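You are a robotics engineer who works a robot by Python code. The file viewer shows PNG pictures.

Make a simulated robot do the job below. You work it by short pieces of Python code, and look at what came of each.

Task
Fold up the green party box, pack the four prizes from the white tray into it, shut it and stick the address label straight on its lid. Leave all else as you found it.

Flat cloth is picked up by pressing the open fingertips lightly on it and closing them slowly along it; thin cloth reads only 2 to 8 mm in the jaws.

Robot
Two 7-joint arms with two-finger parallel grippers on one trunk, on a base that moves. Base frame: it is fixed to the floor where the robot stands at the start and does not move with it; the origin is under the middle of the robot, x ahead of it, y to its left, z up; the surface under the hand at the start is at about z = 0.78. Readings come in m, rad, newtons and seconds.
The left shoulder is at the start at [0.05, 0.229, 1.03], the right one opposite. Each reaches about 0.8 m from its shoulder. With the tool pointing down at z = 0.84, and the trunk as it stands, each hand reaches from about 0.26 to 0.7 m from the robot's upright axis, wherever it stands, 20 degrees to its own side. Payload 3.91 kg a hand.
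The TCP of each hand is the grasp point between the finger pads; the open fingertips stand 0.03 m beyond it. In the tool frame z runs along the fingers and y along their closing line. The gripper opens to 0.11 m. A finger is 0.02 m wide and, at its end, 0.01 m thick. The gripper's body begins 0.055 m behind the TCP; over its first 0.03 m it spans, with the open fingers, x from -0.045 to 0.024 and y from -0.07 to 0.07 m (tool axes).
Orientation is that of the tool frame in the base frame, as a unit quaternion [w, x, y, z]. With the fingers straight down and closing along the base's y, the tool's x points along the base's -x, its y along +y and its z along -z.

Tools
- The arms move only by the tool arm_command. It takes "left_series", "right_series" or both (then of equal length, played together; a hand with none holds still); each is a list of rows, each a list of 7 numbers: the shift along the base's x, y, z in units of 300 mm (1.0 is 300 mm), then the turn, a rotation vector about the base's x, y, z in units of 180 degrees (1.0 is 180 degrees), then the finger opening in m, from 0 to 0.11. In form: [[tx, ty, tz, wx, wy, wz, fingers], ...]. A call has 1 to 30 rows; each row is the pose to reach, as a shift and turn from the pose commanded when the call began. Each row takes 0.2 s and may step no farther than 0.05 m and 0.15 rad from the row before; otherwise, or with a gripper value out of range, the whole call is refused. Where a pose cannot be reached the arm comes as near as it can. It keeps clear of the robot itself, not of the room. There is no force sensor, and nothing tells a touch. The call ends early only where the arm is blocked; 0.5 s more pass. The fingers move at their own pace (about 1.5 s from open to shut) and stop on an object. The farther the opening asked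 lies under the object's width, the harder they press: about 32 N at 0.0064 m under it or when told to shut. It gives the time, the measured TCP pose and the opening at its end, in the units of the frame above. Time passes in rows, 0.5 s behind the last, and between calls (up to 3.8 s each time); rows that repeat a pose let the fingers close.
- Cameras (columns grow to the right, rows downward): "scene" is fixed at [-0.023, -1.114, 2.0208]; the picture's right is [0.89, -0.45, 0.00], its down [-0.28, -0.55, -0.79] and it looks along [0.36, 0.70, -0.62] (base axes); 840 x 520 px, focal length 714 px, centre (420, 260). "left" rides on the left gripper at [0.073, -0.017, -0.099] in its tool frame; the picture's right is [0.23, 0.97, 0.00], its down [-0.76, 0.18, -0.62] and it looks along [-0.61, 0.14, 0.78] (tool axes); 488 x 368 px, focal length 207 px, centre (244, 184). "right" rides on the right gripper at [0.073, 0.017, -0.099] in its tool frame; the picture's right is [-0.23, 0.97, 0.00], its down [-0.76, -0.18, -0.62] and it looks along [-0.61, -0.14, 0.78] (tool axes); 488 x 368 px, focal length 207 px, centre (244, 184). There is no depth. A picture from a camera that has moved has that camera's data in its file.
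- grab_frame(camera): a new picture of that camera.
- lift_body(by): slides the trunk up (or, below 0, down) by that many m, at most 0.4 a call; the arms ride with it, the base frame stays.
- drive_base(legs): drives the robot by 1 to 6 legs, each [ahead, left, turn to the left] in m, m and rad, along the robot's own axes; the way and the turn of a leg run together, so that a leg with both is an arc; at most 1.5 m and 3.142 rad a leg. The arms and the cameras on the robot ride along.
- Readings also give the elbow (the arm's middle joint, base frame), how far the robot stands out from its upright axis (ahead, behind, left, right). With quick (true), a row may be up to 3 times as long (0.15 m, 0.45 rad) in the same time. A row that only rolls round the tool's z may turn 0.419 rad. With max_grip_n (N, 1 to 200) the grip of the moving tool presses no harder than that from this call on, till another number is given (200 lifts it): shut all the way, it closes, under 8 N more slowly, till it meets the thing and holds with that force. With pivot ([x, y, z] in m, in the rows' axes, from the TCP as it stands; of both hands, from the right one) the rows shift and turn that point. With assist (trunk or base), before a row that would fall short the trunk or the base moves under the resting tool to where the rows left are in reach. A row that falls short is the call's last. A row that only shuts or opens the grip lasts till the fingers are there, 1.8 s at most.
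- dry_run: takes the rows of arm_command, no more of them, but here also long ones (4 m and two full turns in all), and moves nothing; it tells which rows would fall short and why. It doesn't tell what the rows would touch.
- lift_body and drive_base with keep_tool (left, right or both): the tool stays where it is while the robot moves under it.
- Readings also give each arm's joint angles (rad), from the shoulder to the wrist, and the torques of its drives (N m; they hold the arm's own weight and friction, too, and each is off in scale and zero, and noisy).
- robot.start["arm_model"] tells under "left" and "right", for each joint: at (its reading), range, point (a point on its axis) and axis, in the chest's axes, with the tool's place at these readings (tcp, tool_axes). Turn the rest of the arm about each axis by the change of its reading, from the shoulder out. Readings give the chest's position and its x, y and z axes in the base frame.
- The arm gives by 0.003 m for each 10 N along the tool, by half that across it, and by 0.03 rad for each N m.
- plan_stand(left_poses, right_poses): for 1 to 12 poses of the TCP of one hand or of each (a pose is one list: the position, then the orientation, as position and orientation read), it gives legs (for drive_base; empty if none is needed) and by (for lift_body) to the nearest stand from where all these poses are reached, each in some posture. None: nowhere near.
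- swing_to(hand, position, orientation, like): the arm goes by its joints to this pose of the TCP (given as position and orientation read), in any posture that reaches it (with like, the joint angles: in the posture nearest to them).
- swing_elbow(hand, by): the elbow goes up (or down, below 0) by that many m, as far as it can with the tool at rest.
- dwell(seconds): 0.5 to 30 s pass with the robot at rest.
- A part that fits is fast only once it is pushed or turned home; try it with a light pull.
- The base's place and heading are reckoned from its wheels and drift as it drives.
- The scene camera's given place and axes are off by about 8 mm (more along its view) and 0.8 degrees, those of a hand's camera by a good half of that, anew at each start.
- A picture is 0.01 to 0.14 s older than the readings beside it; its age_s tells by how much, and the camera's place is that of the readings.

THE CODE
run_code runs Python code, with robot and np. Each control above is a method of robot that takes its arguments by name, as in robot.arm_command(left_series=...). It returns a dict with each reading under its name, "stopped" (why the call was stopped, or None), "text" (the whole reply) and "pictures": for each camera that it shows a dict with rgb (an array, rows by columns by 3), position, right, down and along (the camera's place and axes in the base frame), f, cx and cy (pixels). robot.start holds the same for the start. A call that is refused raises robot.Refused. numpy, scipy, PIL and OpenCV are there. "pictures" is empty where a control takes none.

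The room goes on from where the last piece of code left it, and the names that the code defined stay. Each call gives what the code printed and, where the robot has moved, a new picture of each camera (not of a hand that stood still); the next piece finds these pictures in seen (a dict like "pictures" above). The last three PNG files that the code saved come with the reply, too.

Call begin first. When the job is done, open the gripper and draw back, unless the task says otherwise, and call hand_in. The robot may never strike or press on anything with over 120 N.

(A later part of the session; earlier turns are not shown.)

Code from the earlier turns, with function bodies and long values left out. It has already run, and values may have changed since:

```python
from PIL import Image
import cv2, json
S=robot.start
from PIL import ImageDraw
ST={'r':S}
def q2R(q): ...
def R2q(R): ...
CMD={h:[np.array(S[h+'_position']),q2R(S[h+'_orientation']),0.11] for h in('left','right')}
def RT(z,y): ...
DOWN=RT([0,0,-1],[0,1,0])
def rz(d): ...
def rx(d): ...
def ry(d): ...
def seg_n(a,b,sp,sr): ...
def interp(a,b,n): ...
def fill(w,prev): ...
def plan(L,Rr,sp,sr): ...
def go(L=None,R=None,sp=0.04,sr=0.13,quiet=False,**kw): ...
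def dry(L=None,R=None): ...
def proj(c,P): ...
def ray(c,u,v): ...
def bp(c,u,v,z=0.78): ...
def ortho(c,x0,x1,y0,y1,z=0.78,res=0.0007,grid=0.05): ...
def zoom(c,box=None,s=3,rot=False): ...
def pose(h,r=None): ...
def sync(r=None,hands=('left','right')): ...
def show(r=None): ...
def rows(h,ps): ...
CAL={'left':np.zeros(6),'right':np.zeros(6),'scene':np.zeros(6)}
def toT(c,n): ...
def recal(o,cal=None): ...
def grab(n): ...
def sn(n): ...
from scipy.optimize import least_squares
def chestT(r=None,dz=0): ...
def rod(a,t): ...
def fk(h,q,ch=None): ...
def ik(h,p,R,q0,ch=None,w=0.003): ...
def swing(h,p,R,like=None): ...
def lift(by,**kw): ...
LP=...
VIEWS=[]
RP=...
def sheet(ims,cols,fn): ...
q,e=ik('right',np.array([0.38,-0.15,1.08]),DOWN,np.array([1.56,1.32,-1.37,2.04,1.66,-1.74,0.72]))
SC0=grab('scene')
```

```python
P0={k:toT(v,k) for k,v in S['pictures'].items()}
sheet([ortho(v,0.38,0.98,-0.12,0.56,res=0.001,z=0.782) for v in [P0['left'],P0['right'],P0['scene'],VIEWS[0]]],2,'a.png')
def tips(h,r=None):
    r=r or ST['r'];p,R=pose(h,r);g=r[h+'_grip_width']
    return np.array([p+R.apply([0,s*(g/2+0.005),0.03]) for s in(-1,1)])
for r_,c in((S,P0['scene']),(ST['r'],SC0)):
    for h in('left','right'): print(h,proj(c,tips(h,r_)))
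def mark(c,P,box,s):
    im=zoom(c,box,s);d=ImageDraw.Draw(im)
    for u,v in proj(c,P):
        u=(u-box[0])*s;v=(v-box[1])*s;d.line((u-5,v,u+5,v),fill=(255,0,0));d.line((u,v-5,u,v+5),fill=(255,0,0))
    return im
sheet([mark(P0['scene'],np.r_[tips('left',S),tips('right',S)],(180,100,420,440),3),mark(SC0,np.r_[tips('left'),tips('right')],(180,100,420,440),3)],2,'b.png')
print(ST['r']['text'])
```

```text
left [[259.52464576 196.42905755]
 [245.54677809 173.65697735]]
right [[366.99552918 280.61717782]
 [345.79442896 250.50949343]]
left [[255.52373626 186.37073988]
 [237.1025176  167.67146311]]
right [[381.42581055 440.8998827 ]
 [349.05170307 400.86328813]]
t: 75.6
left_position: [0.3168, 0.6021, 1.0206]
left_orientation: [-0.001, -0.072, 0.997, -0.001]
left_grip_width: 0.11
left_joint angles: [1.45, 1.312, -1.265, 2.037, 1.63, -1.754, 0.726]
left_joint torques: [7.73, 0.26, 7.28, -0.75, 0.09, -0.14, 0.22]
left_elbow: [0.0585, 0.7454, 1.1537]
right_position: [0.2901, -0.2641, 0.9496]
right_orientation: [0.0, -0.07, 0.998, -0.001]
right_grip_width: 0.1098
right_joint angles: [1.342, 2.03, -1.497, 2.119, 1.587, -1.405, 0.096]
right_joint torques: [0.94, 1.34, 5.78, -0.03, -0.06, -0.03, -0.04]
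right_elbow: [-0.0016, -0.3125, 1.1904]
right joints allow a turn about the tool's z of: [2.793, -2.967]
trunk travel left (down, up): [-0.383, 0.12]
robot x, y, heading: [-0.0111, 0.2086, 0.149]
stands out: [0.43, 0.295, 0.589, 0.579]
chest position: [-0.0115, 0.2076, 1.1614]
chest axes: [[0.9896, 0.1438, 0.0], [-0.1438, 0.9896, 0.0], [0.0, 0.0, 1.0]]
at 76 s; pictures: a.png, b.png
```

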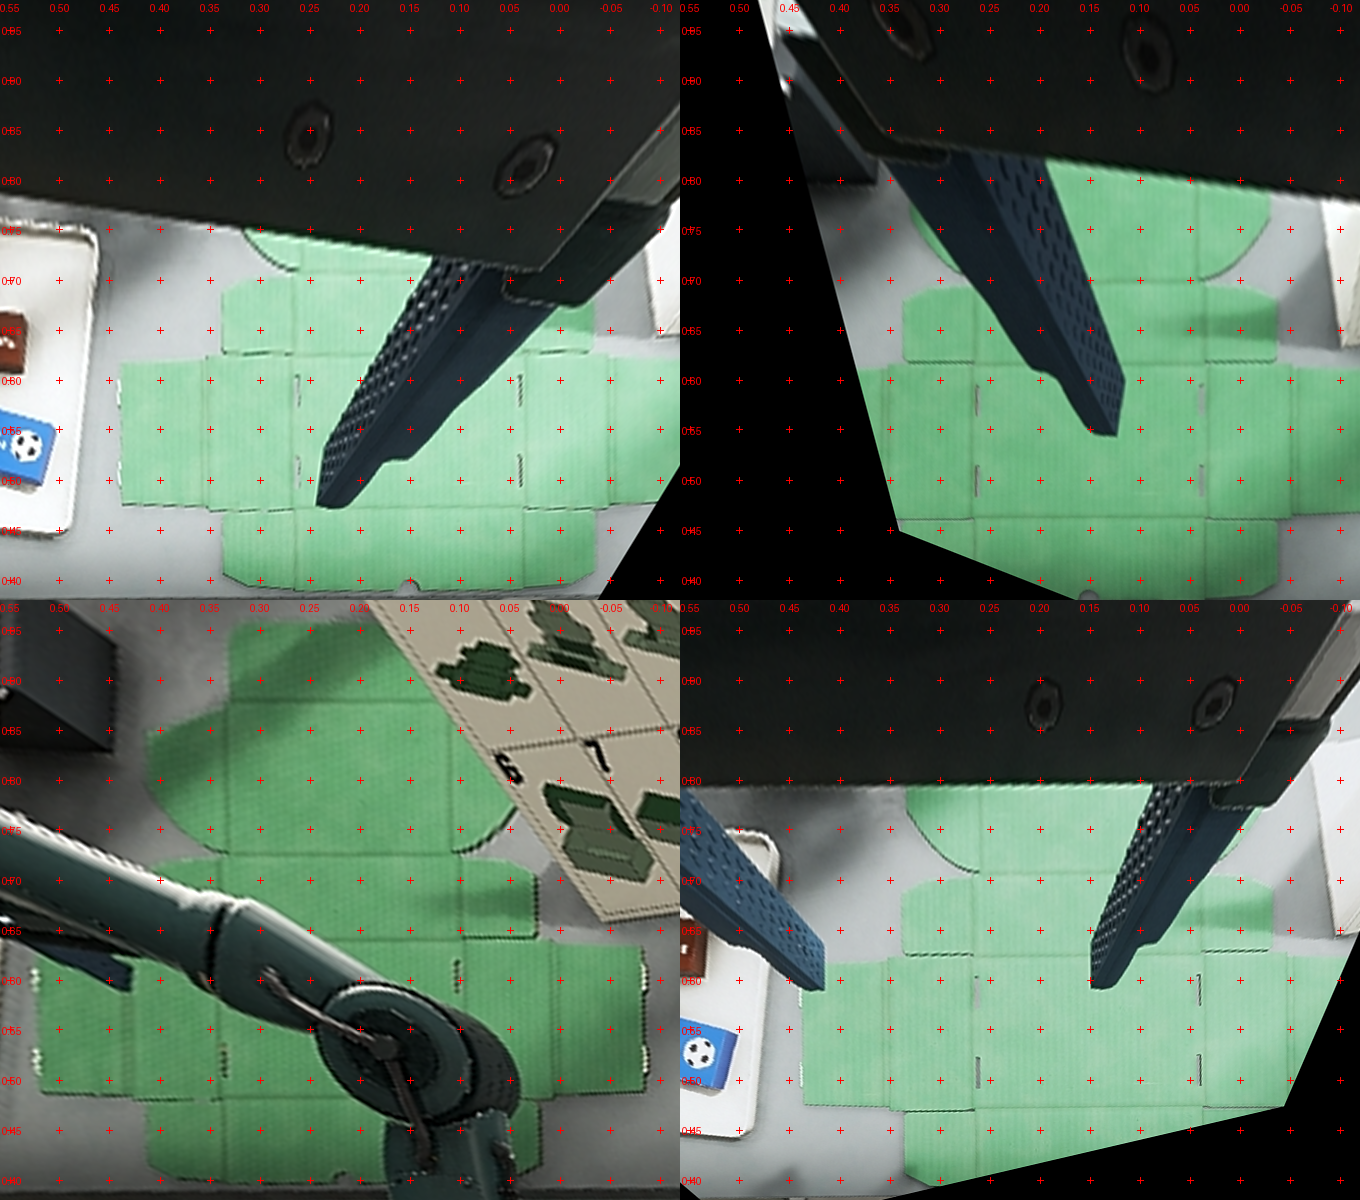

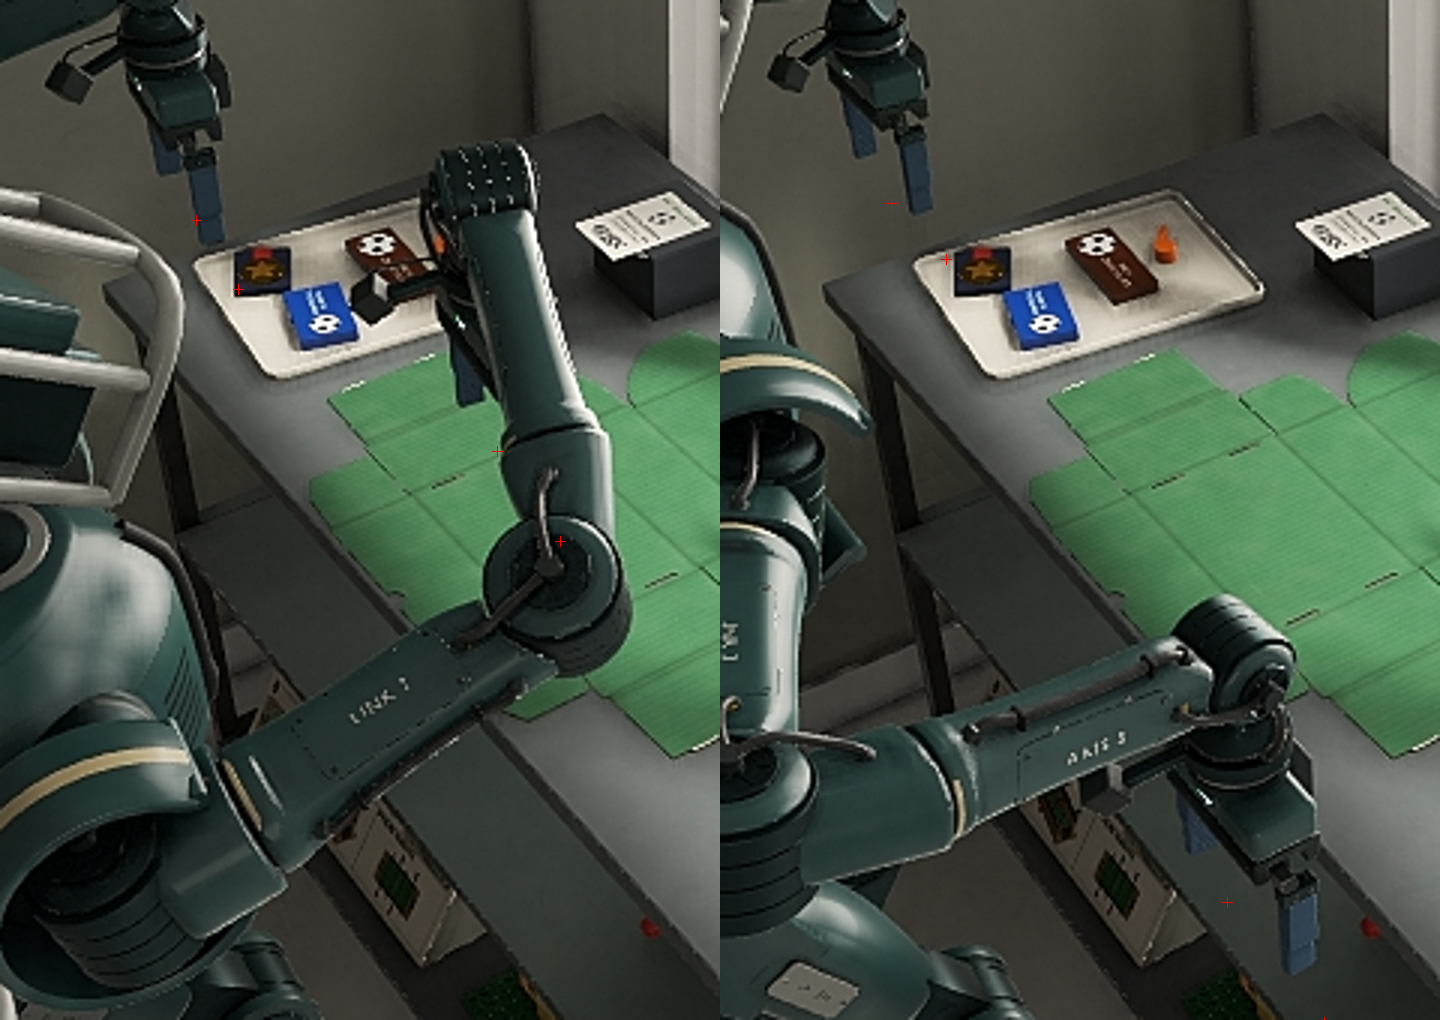

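```python
def green(c):
    a=c['rgb'].astype(np.float32);return ((a[...,1]-(a[...,0]+a[...,2])/2)/(a.sum(-1)+30)).astype(np.float32)
GM={}
for n in('left','right'):
    st=np.stack([green(v) for v in VIEWS if v['name']==n]+[green(P0[n])])
    m=np.zeros((368,488),np.uint8)
    if n=='left':
        cv2.fillPoly(m,[np.int32([[38,240],[60,205],[78,192],[90,190],[130,144],[140,143],[155,125],[174,126],[174,157],[146,208],[332,235],[309,180],[321,158],[336,160],[348,184],[360,188],[390,238],[400,243],[440,300],[488,368],[0,368],[0,320]])],1)
    else:
        cv2.fillPoly(m,[np.int32([[32,316],[62,262],[75,243],[92,236],[125,182],[138,178],[153,152],[170,151],[182,176],[158,237],[368,205],[329,148],[330,114],[352,113],[368,130],[386,132],[445,186],[465,188],[486,212],[488,368],[0,368]])],1)
    GM[n]=m
GM['scene']=np.zeros((520,840),np.uint8)
def patch(c,p,half=0.022,res=0.0005,g=None):
    a=np.arange(-half,half+1e-9,res);X,Y=np.meshgrid(p[0]-a,p[1]-a,indexing='ij')
    uv=proj(c,np.c_[X.ravel(),Y.ravel(),np.full(X.size,p[2])]).astype(np.float32)-0.5
    mx,my=uv[:,0].reshape(X.shape),uv[:,1].reshape(X.shape)
    o=cv2.remap(green(c) if g is None else g,mx,my,cv2.INTER_LINEAR)
    m=cv2.remap(GM[c['name']],mx,my,cv2.INTER_NEAREST,borderMode=cv2.BORDER_CONSTANT,borderValue=1)
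    return o,m
# rough scene calibration from slots + finger tips
def campick(c,pts): return pts
F=np.array([[0.508,0.26],[0.587,0.26],[0.508,0.04],[0.587,0.04],[0.472,0.438],[0.617,0.438],[0.472,-0.137],[0.617,-0.137],[0.925,0.245],[0.925,0.055],[0.82,0.328],[0.82,-0.028],[0.70,0.27],[0.70,0.03],[0.465,0.34],[0.465,-0.04],[0.625,0.34],[0.625,-0.04],[0.398,0.15],[0.402,0.325],[0.402,-0.025],[0.847,0.255],[0.847,0.045]])
F=np.c_[F,np.full(len(F),0.778)]
src=[([0.52,0.338],[0.508,0.26]),([0.605,0.104],[0.587,0.04]),([0.49,0.522],[0.472,0.438]),([0.634,-0.081],[0.617,-0.137]),([0.96,0.33],[0.93,0.25])]
uv=proj(SC0,np.array([s[0]+[0.78] for s in src]));PP=np.array([s[1]+[0.778] for s in src])
TIPOBS=[(tips('left',S)[0],(250.3,181.3)),(tips('left',S)[1],(235.7,158)),(tips('right',S)[1],(336.8,234.8)),(tips('left')[0],(247.5,171)),(tips('left')[1],(227.7,152.3)),(tips('right')[0],(372.8,424.3)),(tips('right')[1],(339.3,384))]
def f(k):
    c=recal(SC0,k);return np.r_[(proj(c,PP)-uv).ravel(),np.ravel([proj(c,p)[0]-o for p,o in TIPOBS]),k[3:]/0.015]
s=least_squares(f,np.zeros(6));print(s.x,np.round(s.fun,1));CAL['scene']=s.x
ALL=VIEWS+[SC0]
for it in range(3):
    cs=[recal(v) for v in ALL];obs=[]
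    for j,p in enumerate(F):
        ok=[i for i,c in enumerate(cs) if patch(c,p,0.026 if it==0 else 0.02)[1].sum()==0]
        if len(ok)<2: continue
        ref=min(ok,key=lambda i:np.linalg.norm(cs[i]['position']-p)*(cs[i]['name']=='scene' and 0.6 or 1)/(-ray(cs[i],*proj(cs[i],p)[0])[2]))
        T=cv2.GaussianBlur(patch(cs[ref],p,0.018)[0],(0,0),2)
        for i in ok:
            hw=0.032 if it==0 else 0.023
            I=cv2.GaussianBlur(patch(cs[i],p,hw)[0],(0,0),2)
            m=cv2.matchTemplate(I,T,cv2.TM_CCOEFF_NORMED);a,b=np.unravel_index(m.argmax(),m.shape)
            if m.max()<0.8 or min(a,b)==0 or max(a,b)==m.shape[0]-1: continue
            da=0.5*(m[a-1,b]-m[a+1,b])/(m[a-1,b]-2*m[a,b]+m[a+1,b]);db=0.5*(m[a,b-1]-m[a,b+1])/(m[a,b-1]-2*m[a,b]+m[a,b+1])
            c0=(m.shape[0]-1)/2
            obs.append((i,j,proj(cs[i],p-np.array([a+da-c0,b+db-c0,0])*0.0005)[0]))
    def f(x):
        K={'left':x[:6],'right':x[6:12],'scene':x[12:18]};P=np.c_[x[19:].reshape(-1,2),np.full(len(F),x[18])]
        cs=[recal(v,K[v['name']]) for v in ALL]
        return np.r_[np.ravel([proj(cs[i],P[j])[0]-o for i,j,o in obs]),np.ravel([proj(cs[-1],p)[0]-o for p,o in TIPOBS]),x[3:6]/0.004,x[9:12]/0.004,x[15:18]/0.015,(P[:,:2]-F[:,:2]).ravel()]
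    s=least_squares(f,np.r_[CAL['left'],CAL['right'],CAL['scene'],F[0,2],F[:,:2].ravel()],loss='soft_l1',x_scale=0.01);x=s.x
    CAL.update(left=x[:6],right=x[6:12],scene=x[12:18]);F=np.c_[x[19:].reshape(-1,2),np.full(len(F),x[18])]
    print(len(obs),np.sqrt(np.mean(s.fun[:2*len(obs)]**2)),np.round(x[:19],4))
sheet([ortho(recal(v),0.38,0.98,-0.16,0.52,res=0.001,z=F[0,2]) for v in [VIEWS[0],VIEWS[4],VIEWS[7],SC0]],2,'b.png')
```

```text
[-0.02401473  0.00732193  0.00277351  0.00893606 -0.00292555 -0.00449165] [ 2.   0.7 -0.4  0.3 -0.5  0.9 -0.6 -0.2 -0.1 -0.2 -0.1 -0.5  0.4 -0.1 -0.1  0.1 -1.1 -0.4  0.1 -0.5 -0.5 -0.4  0.9  0.5  0.6 -0.2 -0.3]
94 0.4387975559189261 [ 0.0151 -0.0039  0.0035 -0.      0.0038 -0.005  -0.0114  0.0053 -0.0006 -0.0037  0.0001  0.0046 -0.0213  0.0085  0.0007  0.0066  0.0009 -0.0047  0.7813]
100 0.4811080002095631 [ 0.0143 -0.0022  0.0043 -0.0012  0.0035 -0.0052 -0.0114  0.0048 -0.0004 -0.0038  0.0001  0.0045 -0.0217  0.0085  0.001   0.0068  0.0004 -0.0048  0.7816]
101 0.4808231835553604 [ 0.0144 -0.0022  0.0043 -0.0012  0.0035 -0.0052 -0.0112  0.0048 -0.0004 -0.0038  0.0001  0.0046 -0.0215  0.0086  0.0006  0.0065  0.0005 -0.0047  0.7815]
at 76 s; pictures: b.png
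```

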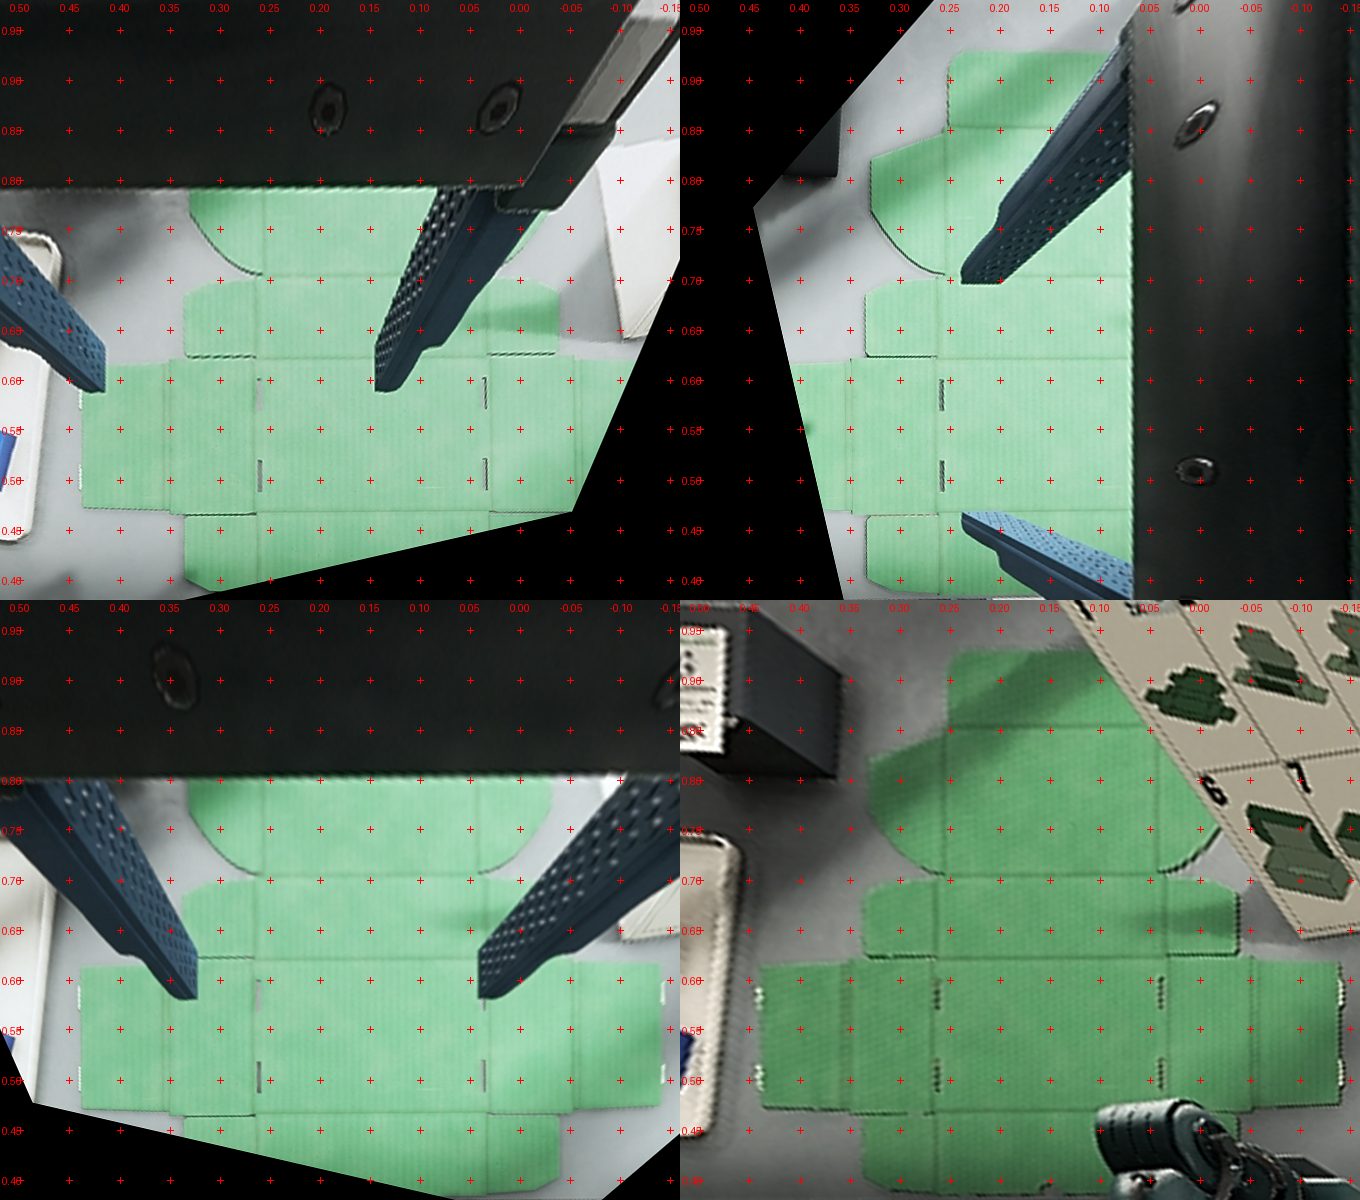

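```python
VIEWS=[recal(v) for v in VIEWS];SC0=recal(SC0)
def mosaic(cs,x0,x1,y0,y1,z,res,grid=0.05):
    xs=np.arange(x1,x0,-res);ys=np.arange(y1,y0,-res)
    X,Y=np.meshgrid(xs,ys,indexing='ij');P=np.c_[X.ravel(),Y.ravel(),np.full(X.size,z)]
    acc=np.zeros(X.shape+(3,));W=np.zeros(X.shape)+1e-12
    for c in cs:
        uv=proj(c,P).astype(np.float32)-0.5;d=P-c['position'];dep=d@c['along'];uv[dep<0.01]=-10
        mx,my=uv[:,0].reshape(X.shape),uv[:,1].reshape(X.shape)
        o=cv2.remap(c['rgb'],mx,my,cv2.INTER_CUBIC)
        m=cv2.remap(cv2.dilate(GM[c['name']],np.ones((5,5))),mx,my,cv2.INTER_NEAREST,borderMode=cv2.BORDER_CONSTANT,borderValue=1)
        w=((1-m)*((np.abs(d[:,2])*c['f']**2/np.maximum(dep,.01)**3/1e6)**3).reshape(X.shape))
        acc+=o*w[...,None];W+=w
    im=Image.fromarray((acc/W[...,None]).astype(np.uint8));d=ImageDraw.Draw(im)
    for x in np.arange(np.ceil(x0/grid)*grid,x1,grid):
        d.text((2,(x1-x)/res-5),'%.2f'%x,fill=(255,0,0))
        for y in np.arange(np.ceil(y0/grid)*grid,y1,grid):
            u,v=(y1-y)/res,(x1-x)/res;d.line((u-3,v,u+3,v),fill=(255,0,0));d.line((u,v-3,u,v+3),fill=(255,0,0))
    for y in np.arange(np.ceil(y0/grid)*grid,y1,grid): d.text(((y1-y)/res-10,2),'%.2f'%y,fill=(255,0,0))
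    return im
from PIL import ImageEnhance
mosaic(VIEWS,0.36,0.96,-0.2,0.5,0.7815,0.0005).save('a.png')
ImageEnhance.Contrast(mosaic(VIEWS,0.44,0.65,0.2,0.46,0.7815,0.0002,0.01)).enhance(2.5).save('b.png')
```

```text
at 76 s; pictures: a.png, b.png
```

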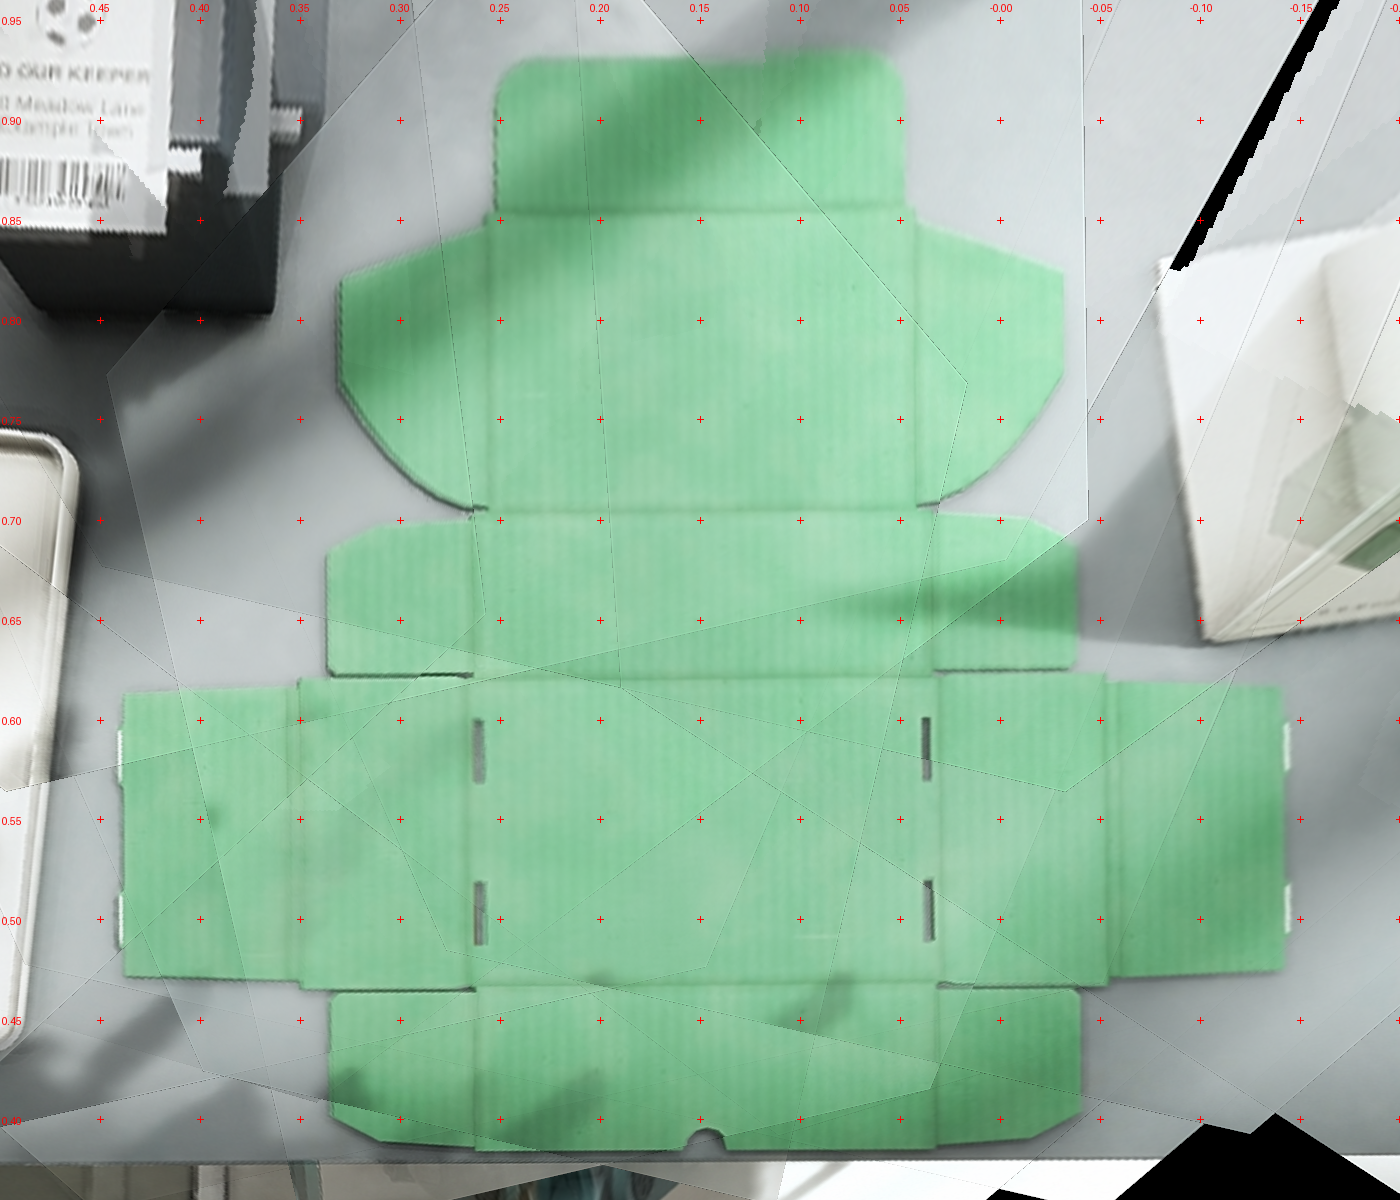

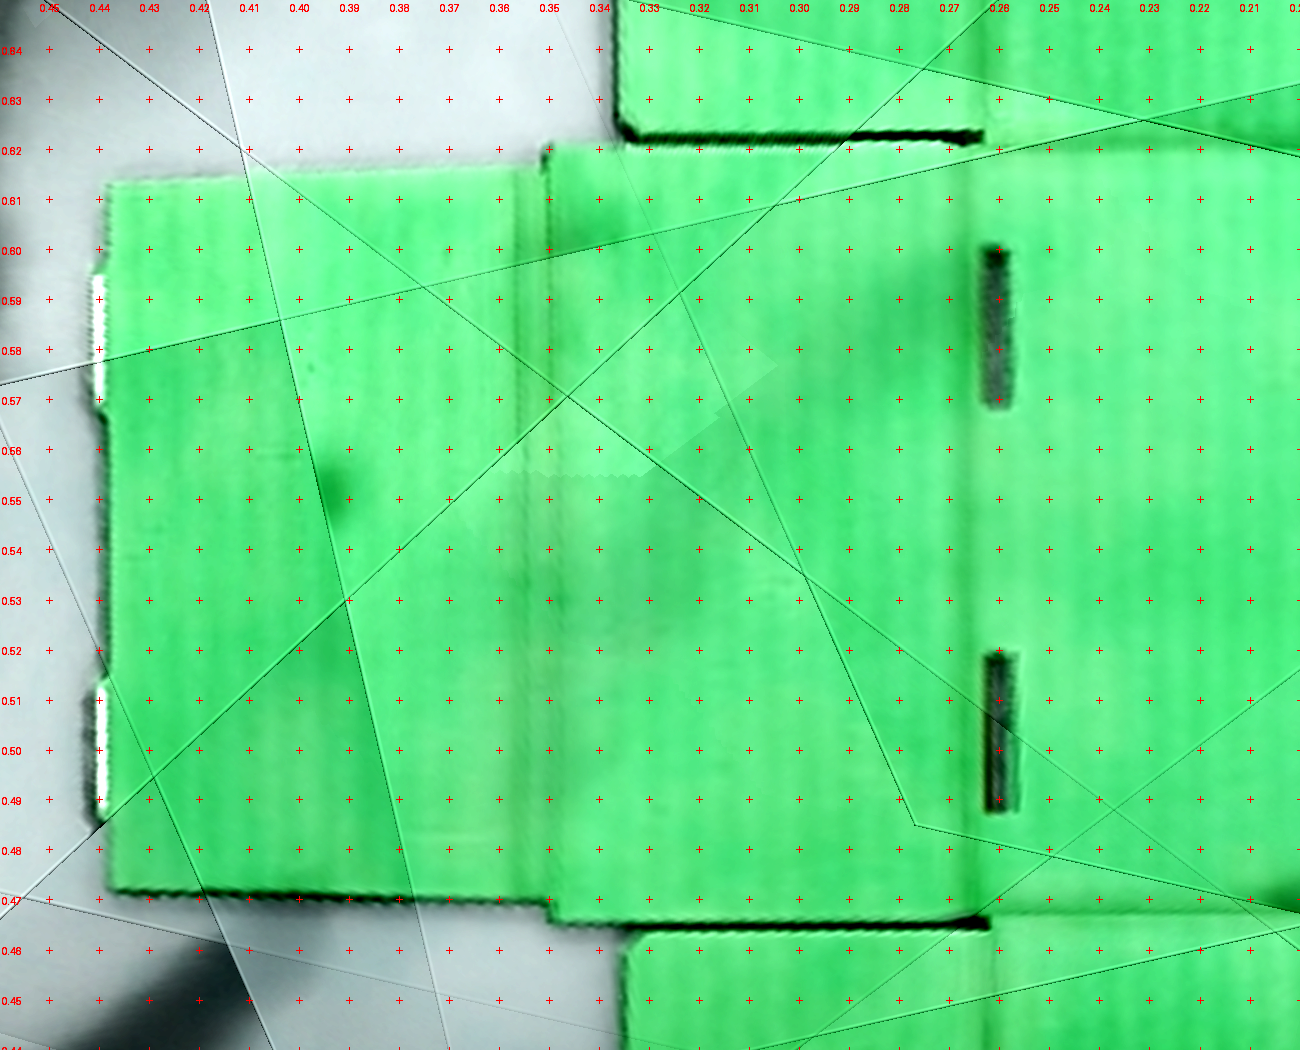

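```python
A_=0.0768;B_=0.118;HW=0.083;HB=0.084;LL=0.149;EB=0.1148;LB=0.1073;ZT=0.7815
PAN={'base':(None,None,None,[(-A_,-B_),(A_,-B_),(A_,B_),(-A_,B_)]),
 'F':('base',(-A_,0),(-1,0),[(-A_,-EB),(-A_,EB),(-A_-HW,EB),(-A_-HW,0.011),(-A_-HW+0.008,0.008),(-A_-HW+0.011,0),(-A_-HW+0.008,-0.008),(-A_-HW,-0.011),(-A_-HW,-EB)]),
 'B':('base',(A_,0),(1,0),[(A_,-EB),(A_,EB),(A_+HB,EB),(A_+HB,-EB)]),
 'lid':('B',(A_+HB,0),(1,0),[(A_+HB,-LB),(A_+HB,LB),(A_+HB+LL,LB),(A_+HB+LL,-LB)])}
x0=A_+HB+LL
PAN['tuck']=('lid',(x0,0),(1,0),[(x0,-0.102),(x0,0.102),(x0+0.06,0.102),(x0+0.073,0.097),(x0+0.078,0.084),(x0+0.078,-0.084),(x0+0.073,-0.097),(x0+0.06,-0.102)])
for s,n in((1,'L'),(-1,'R')):
    for t,w in((-1,'F'),(1,'B')):
        PAN['e'+w+n]=(w,(0,s*EB),(0,s),[(t*(A_+a),s*(EB+b)) for a,b in[(0.003,0),(0.003,0.073),(0.064,0.073),(0.078,0.048),(0.080,0)]])
    PAN['d'+n]=('lid',(0,s*LB),(0,s),[(A_+HB+a,s*(LB+b)) for a,b in[(0.002,0),(0.003,0.01),(0.012,0.028),(0.028,0.046),(0.046,0.060),(0.066,0.074),(0.117,0.074),(0.142,0)]])
    PAN['s'+n]=('base',(0,s*B_),(0,s),[(-0.078,s*B_),(0.078,s*B_),(0.078,s*(B_+0.0835)),(-0.078,s*(B_+0.0835))])
    y0=B_+0.0835
    PAN['t'+n]=('s'+n,(0,s*y0),(0,s),[(-0.074,s*y0),(0.074,s*y0),(0.074,s*(y0+0.0055)),(-0.074,s*(y0+0.0055))])
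    y0+=0.0055
    PAN['i'+n]=('t'+n,(0,s*y0),(0,s),[(-0.074,s*y0),(0.074,s*y0),(0.071,s*(y0+0.083)),(-0.071,s*(y0+0.083))])
BOX={'x':0.5445,'y':0.1485,'yaw':0.4,'z':ZT,'pitch':0.,'roll':0.,**{k:0. for k in PAN if k!='base'}}
def BR(b=None):
    b=b or BOX;return rz(b['yaw'])*ry(b['pitch'])*rx(b['roll'])
def frames(b=None):
    b=b or BOX;T={'base':(BR(b).as_matrix(),np.array([b['x'],b['y'],b['z']]))}
    for k,(par,h,d,_) in PAN.items():
        if par is None: continue
        R,t=T[par];h=np.array([*h,0.]);Ri=rod(np.cross([*d,0],[0,0,1.]),np.radians(b[k]))
        T[k]=(R@Ri,R@(h-Ri@h)+t)
    return T
def polys(b=None):
    T=frames(b);return {k:np.c_[np.array(PAN[k][3]),np.zeros(len(PAN[k][3]))]@T[k][0].T+T[k][1] for k in PAN}
def Bp(X,Y,Z=0.): return np.array([BOX['x'],BOX['y'],ZT])+rz(BOX['yaw']).apply([X,Y,Z])
def BRot(R): return rz(BOX['yaw'])*R
def overlay(c,b=None,box=None,s=2.5,rot=None,keys=None):
    sc=c['name']=='scene'
    box=box or ((220,110,500,370) if sc else (0,0,488,260))
    if sc and s==2.5: s=4
    im=zoom(c,box,s);d=ImageDraw.Draw(im)
    def line(a,e,col):
        P=np.linspace(a,e,20);P=P[(P-c['position'])@c['along']>0.02]
        if len(P)>1: d.line([tuple(x) for x in (proj(c,P)-box[:2])*s],fill=col)
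    for k,P in polys(b).items():
        if keys and k not in keys: continue
        for i in range(len(P)): line(P[i],P[(i+1)%len(P)],(255,0,255) if k[0] in 'edi' else (255,60,0))
    return im.rotate(180) if (not sc if rot is None else rot) else im
overlay(VIEWS[7]).save('a.png')
# finger profile: rectify onto the tool plane x=+0.01
c=sn('right');p,R=pose('right');res=0.0001
Yy,Zz=np.meshgrid(np.arange(0.0,0.10,res),np.arange(-0.07,0.04,res))
P=p+R.apply(np.c_[np.full(Yy.size,0.01),Yy.ravel(),Zz.ravel()]);uv=proj(c,P).astype(np.float32)-0.5
im=Image.fromarray(cv2.remap((255*(VIEWS[11]['rgb']/255.)**0.6).astype(np.uint8),uv[:,0].reshape(Yy.shape),uv[:,1].reshape(Yy.shape),cv2.INTER_CUBIC));d=ImageDraw.Draw(im)
for y in range(0,100,10):
    for z in range(-70,40,10): d.text((y*10-2,(z+70)*10-6),'+%d,%d'%(y,z),fill=(255,0,0))
im.save('b.png')
```

```text
at 76 s; pictures: a.png, b.png
```

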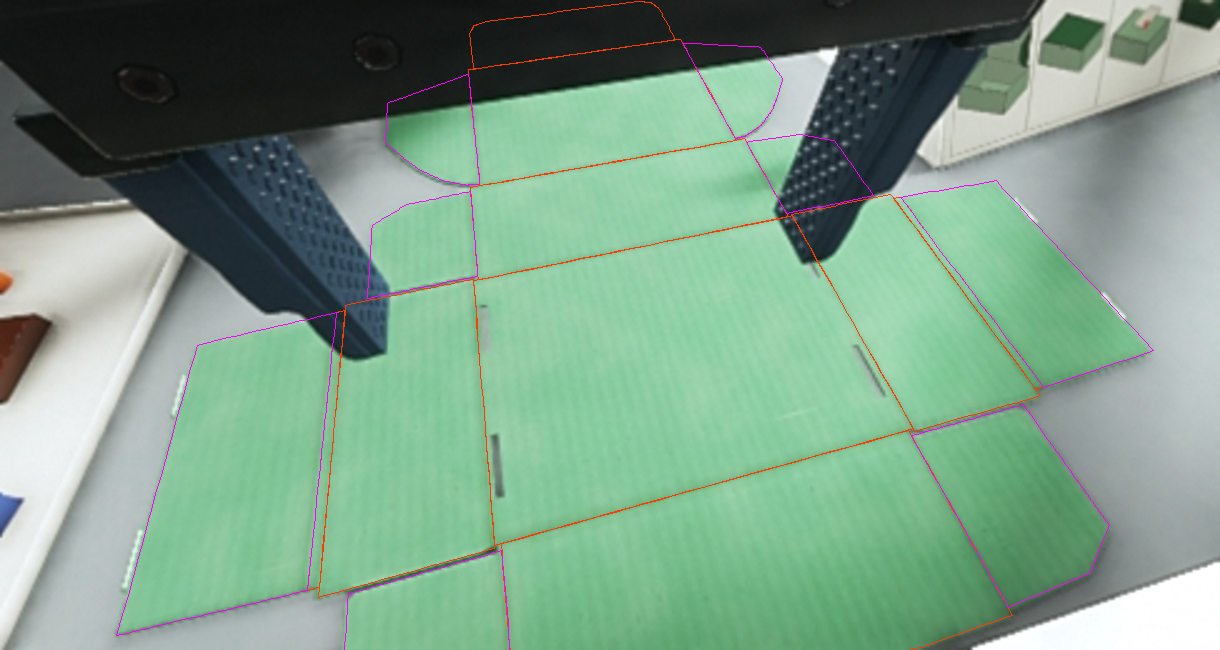

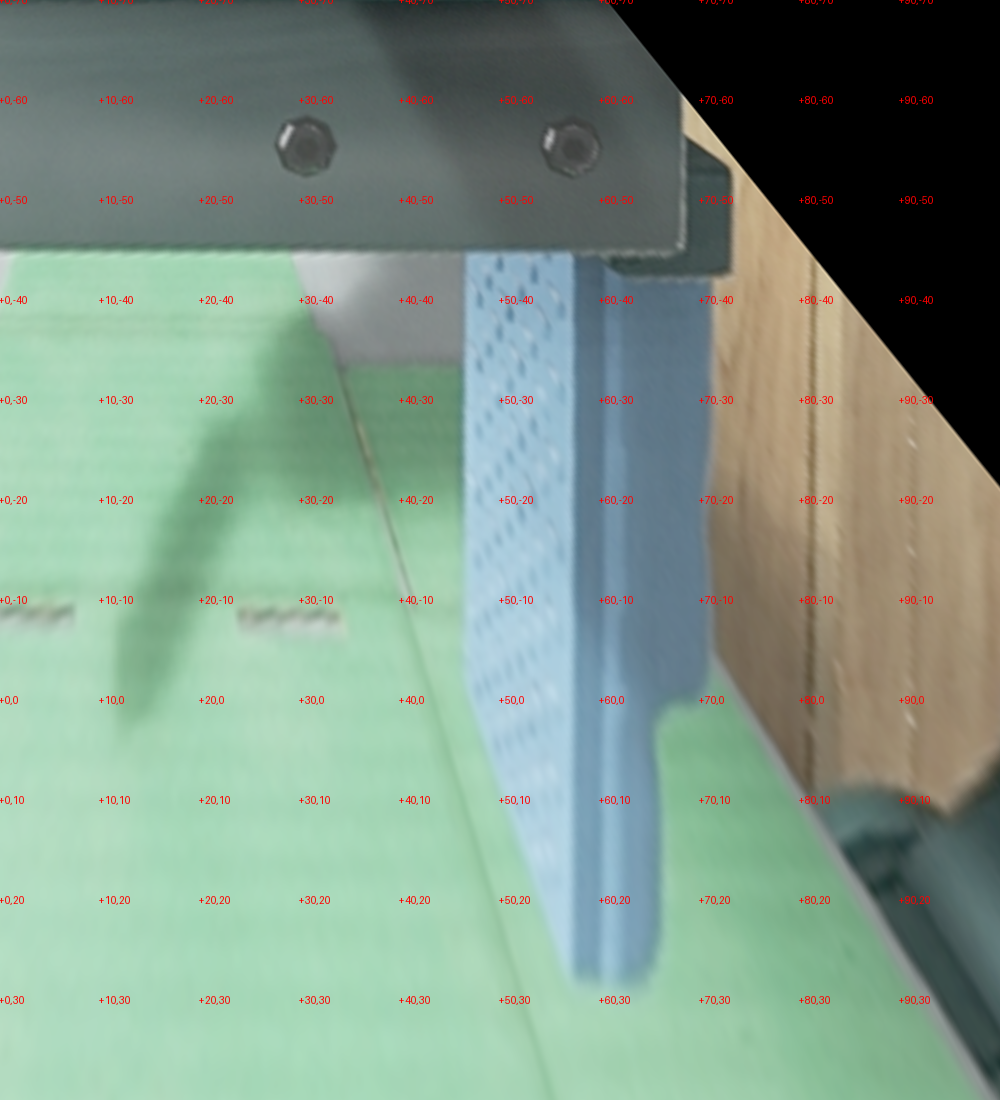

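```python
def force(h,r0,r=None):
    r=r or ST['r'];p,M,pts,ax=fk(h,r[h+'_joint angles'],chestT(r))
    J=np.cross(ax,p-pts);dt=np.array(r[h+'_joint torques'])-np.array(r0[h+'_joint torques'])
    return -np.linalg.lstsq(J,dt,rcond=None)[0]
def G(h,w,**kw): return go(**{('L' if h=='left' else 'R'):w},**kw)
def probe(h,d,n,step=0.001):
    r0=ST['r'];d=np.array(d,float)
    for i in range(n):
        G(h,[(CMD[h][0]+d*step,)],quiet=True);p,R=pose(h)
        print(np.round(CMD[h][0],4),'err',np.round((p-CMD[h][0])*1000,1),'F',np.round(force(h,r0),1))
        if (CMD[h][0]-p)@d>0.0022: break
go(L=[(Bp(0,0.03,0.12),BRot(DOWN),0.08),(Bp(0,0.03,0.04),)])
go(L=[(Bp(0,0.03,0.036),)])
probe('left',[0,0,-1],10)
```

```text
L [0.5446 0.1783 0.8223] z [-0. -0. -1.] y [-0.01  1.   -0.  ] g 0.0801 err [ 0.3 -0.2  0.8] [-0.1  0.1 -0.1] elb [0.36 0.41 1.06] q [ 1.23 -0.02 -1.51  0.94  1.26 -1.42  0.97]
R [ 0.25   -0.3026  0.9499] z [-0. -0. -1.] y [ 0.  1. -0.] g 0.1098 err [ 0.  -2.6 -0.1] [-0.1  0.  -0.1] elb [-0.04 -0.31  1.19] q [ 1.35  2.03 -1.52  2.12  1.58 -1.4   0.1 ]
t 78.7 chest z 1.1632
L [0.5435 0.1792 0.8173] z [-0. -0. -1.] y [-0.01  1.   -0.  ] g 0.0801 err [-0.8  0.7 -0.2] [-0.2  0.1 -0.1] elb [0.36 0.41 1.06] q [ 1.22 -0.02 -1.51  0.93  1.25 -1.42  0.96]
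R [ 0.25   -0.3026  0.9498] z [-0. -0. -1.] y [ 0.  1. -0.] g 0.1098 err [ 0.  -2.6 -0.2] [-0.1  0.  -0.1] elb [-0.04 -0.31  1.19] q [ 1.35  2.03 -1.52  2.12  1.58 -1.4   0.1 ]
t 79.4 chest z 1.1632
[0.5443 0.1785 0.8165] err [1.  0.4 0.3] F [-1.2  1.6  0.9]
[0.5443 0.1785 0.8155] err [0.8 1.  0.5] F [-1.2  1.6  0.9]
[0.5443 0.1785 0.8145] err [-0.   0.3 -0.5] F [-1.1  1.5  0.8]
[0.5443 0.1785 0.8135] err [0.4 0.2 0.2] F [-1.   1.4  0.8]
[0.5443 0.1785 0.8125] err [0.4 0.2 1. ] F [-1.9  2.   3.2]
[0.5443 0.1785 0.8115] err [0.4 0.1 1.9] F [-0.9  1.1  1.8]
[0.5443 0.1785 0.8105] err [0.4 0.1 2.9] F [-2.6  2.5  6.2]
at 83 s; pictures: scene, left
```

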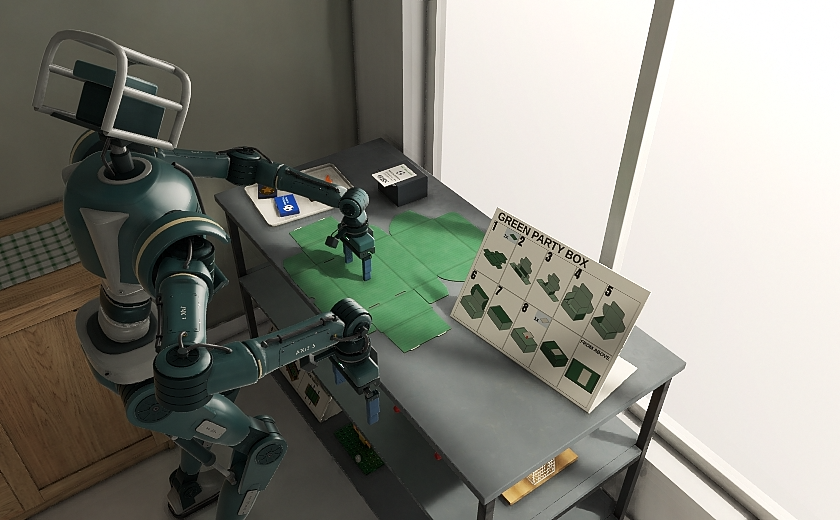

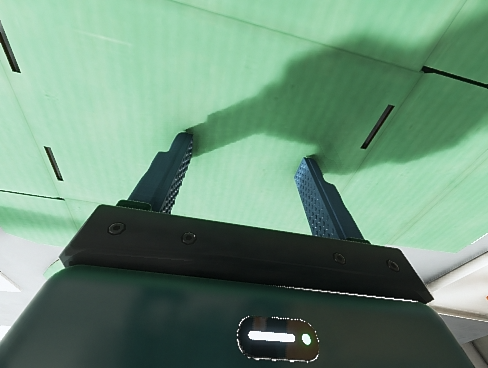

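```python
p=CMD['left'][0].copy();p[2]=0.8112
go(L=[(p,),(p+[-0.065,0,0],)],sp=0.008)
BOX['x']-=0.065
overlay(grab('scene')).save('a.png');overlay(grab('left')).save('b.png')
```

```text
L [0.4796 0.179  0.8129] z [-0.  0. -1.] y [-0.01  1.    0.  ] g 0.0801 err [0.3 0.5 1.7] [ 0.   0.1 -0.1] elb [0.36 0.45 1.05] q [ 1.19  0.11 -1.56  1.29  1.22 -1.44  1.21]
R [ 0.2498 -0.3025  0.9499] z [ 0. -0. -1.] y [ 0.  1. -0.] g 0.1098 err [-0.2 -2.5 -0.1] [-0.1 -0.1 -0.2] elb [-0.04 -0.31  1.19] q [ 1.36  2.03 -1.52  2.12  1.58 -1.4   0.1 ]
t 84.8 chest z 1.1628
at 85 s; pictures: scene, left, a.png, b.png
```

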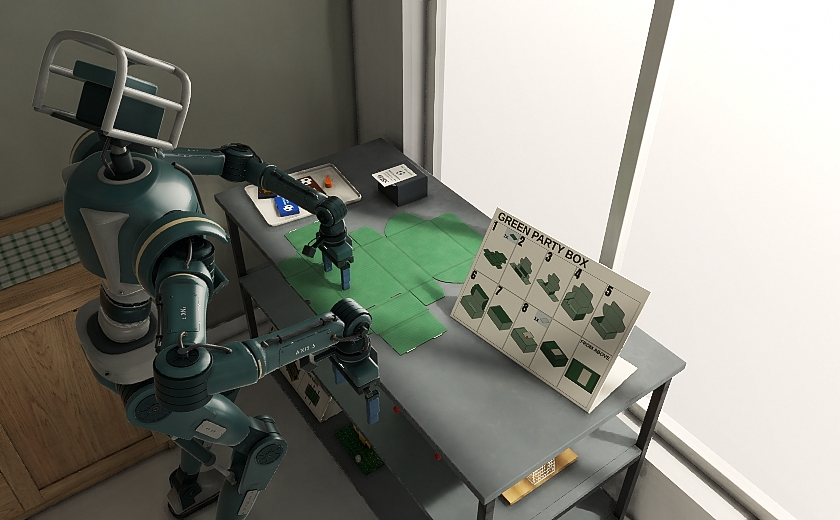

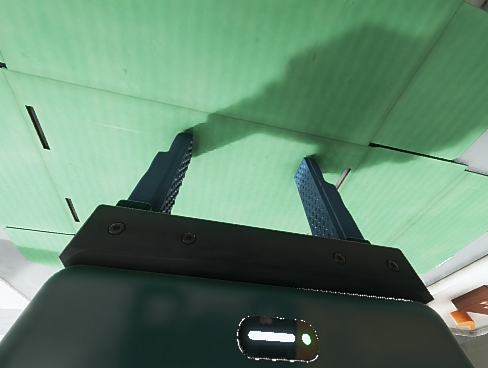

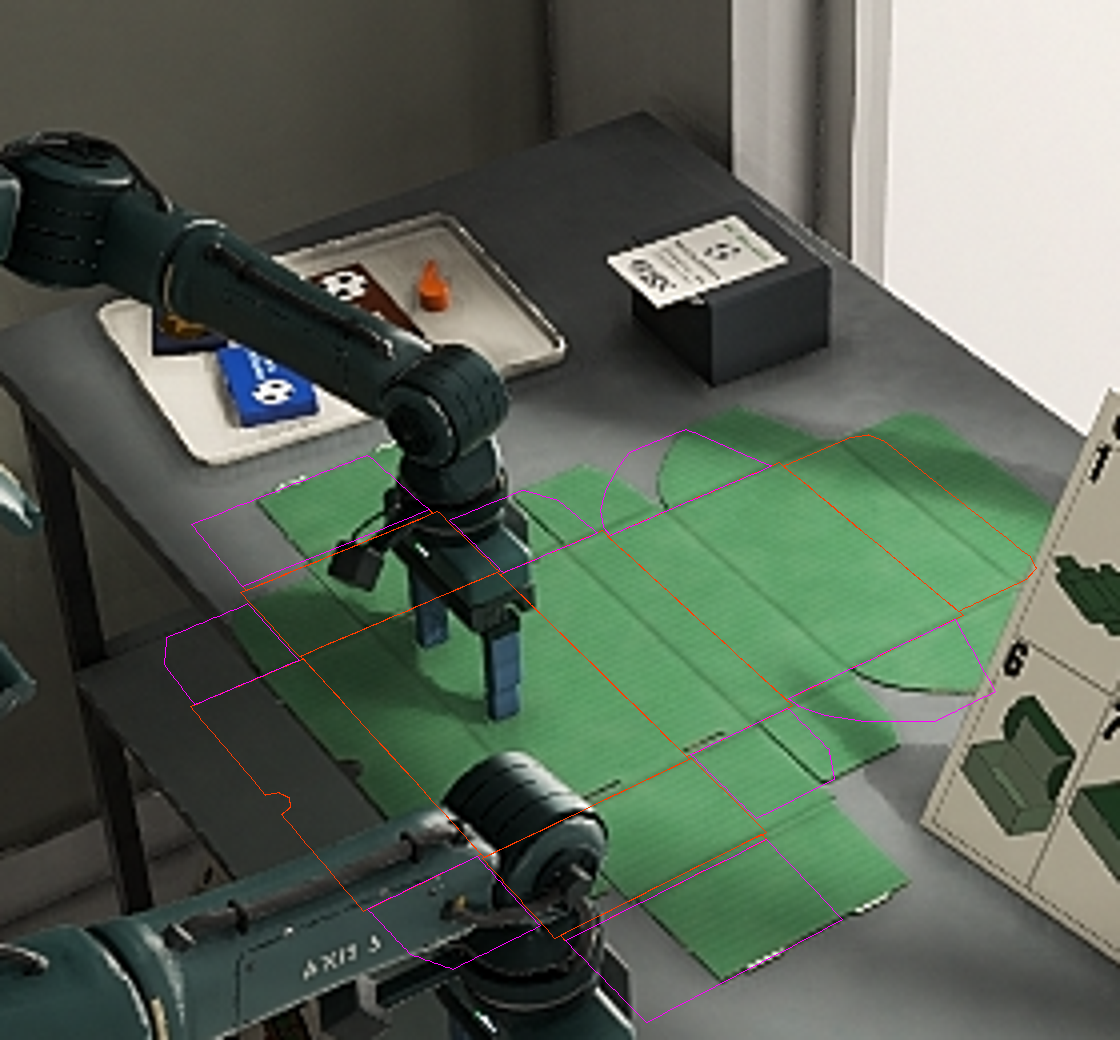

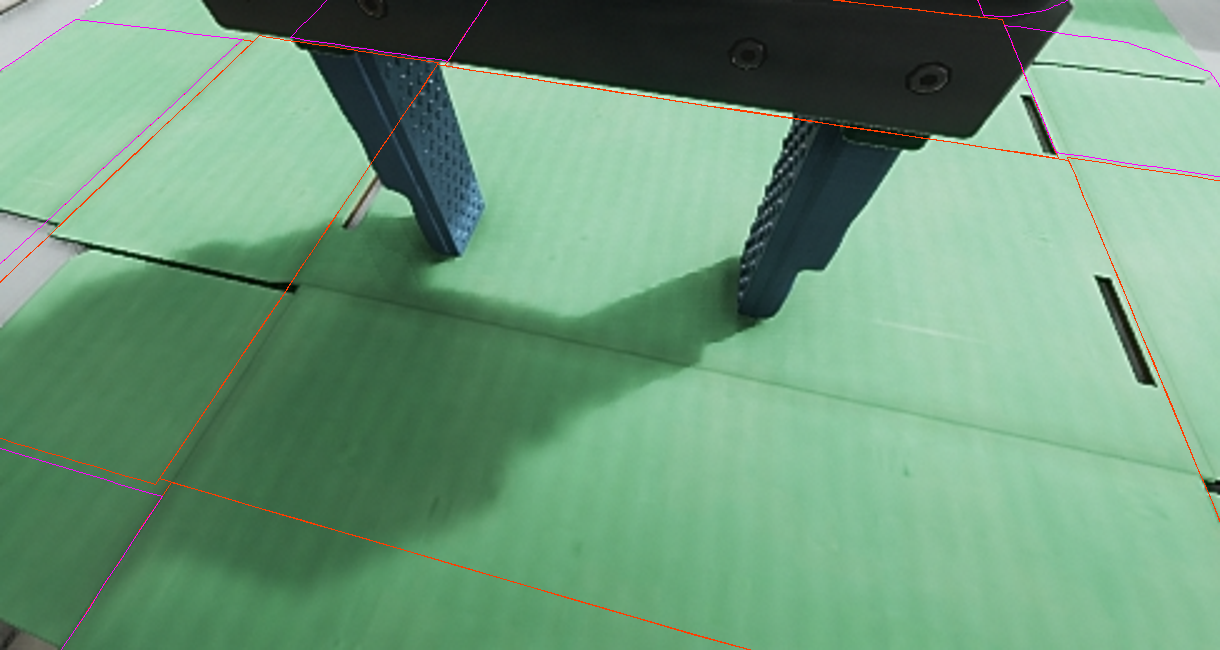

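```python
CLOSE=[sn('left')]
BOX['x']=0.531
go(L=[(CMD['left'][0]+[0,0,0.012],),(Bp(0.0,0.01,0.042),)],quiet=True)
r0=ST['r']
p=CMD['left'][0].copy();p[2]=0.808
go(L=[(p,)],sp=0.005);print(force('left',r0))
c1=grab('left')
go(L=[(p+[-0.025,0,0],)],sp=0.005);print(force('left',r0))
c2=grab('left')
sheet([zoom(c,(0,0,488,260),2.5,True) for c in(c1,c2)],1,'a.png')
```

```text
L [0.5315 0.1605 0.8124] z [ 0. -0. -1.] y [-0.01  1.   -0.  ] g 0.0802 err [0.6 2.  4.4] [-0.  -0.1  0. ] elb [0.36 0.4  1.06] q [ 1.22 -0.06 -1.55  0.93  1.27 -1.4   1.01]
R [ 0.2494 -0.3023  0.95  ] z [ 0. -0. -1.] y [ 0.  1. -0.] g 0.1098 err [-0.6 -2.3  0. ] [-0.2 -0.1 -0.1] elb [-0.04 -0.31  1.19] q [ 1.35  2.03 -1.52  2.12  1.58 -1.4   0.1 ]
t 87.0 chest z 1.1642
[-1.96871005  2.85734108 10.25828174]
L [0.5087 0.1585 0.8131] z [ 0.01 -0.   -1.  ] y [-0.01  1.   -0.  ] g 0.0801 err [ 2.8 -0.   5.1] [-0.  -0.3 -0.1] elb [0.36 0.42 1.06] q [ 1.21 -0.   -1.56  1.08  1.24 -1.41  1.11]
R [ 0.2497 -0.3025  0.9499] z [ 0. -0. -1.] y [ 0.  1. -0.] g 0.1098 err [-0.3 -2.5 -0.1] [-0.1 -0.1 -0.1] elb [-0.04 -0.31  1.19] q [ 1.35  2.03 -1.52  2.12  1.58 -1.4   0.1 ]
t 88.4 chest z 1.164
[ 4.25405167 -0.31097827  9.93469256]
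at 88 s; pictures: scene, left, a.png
```

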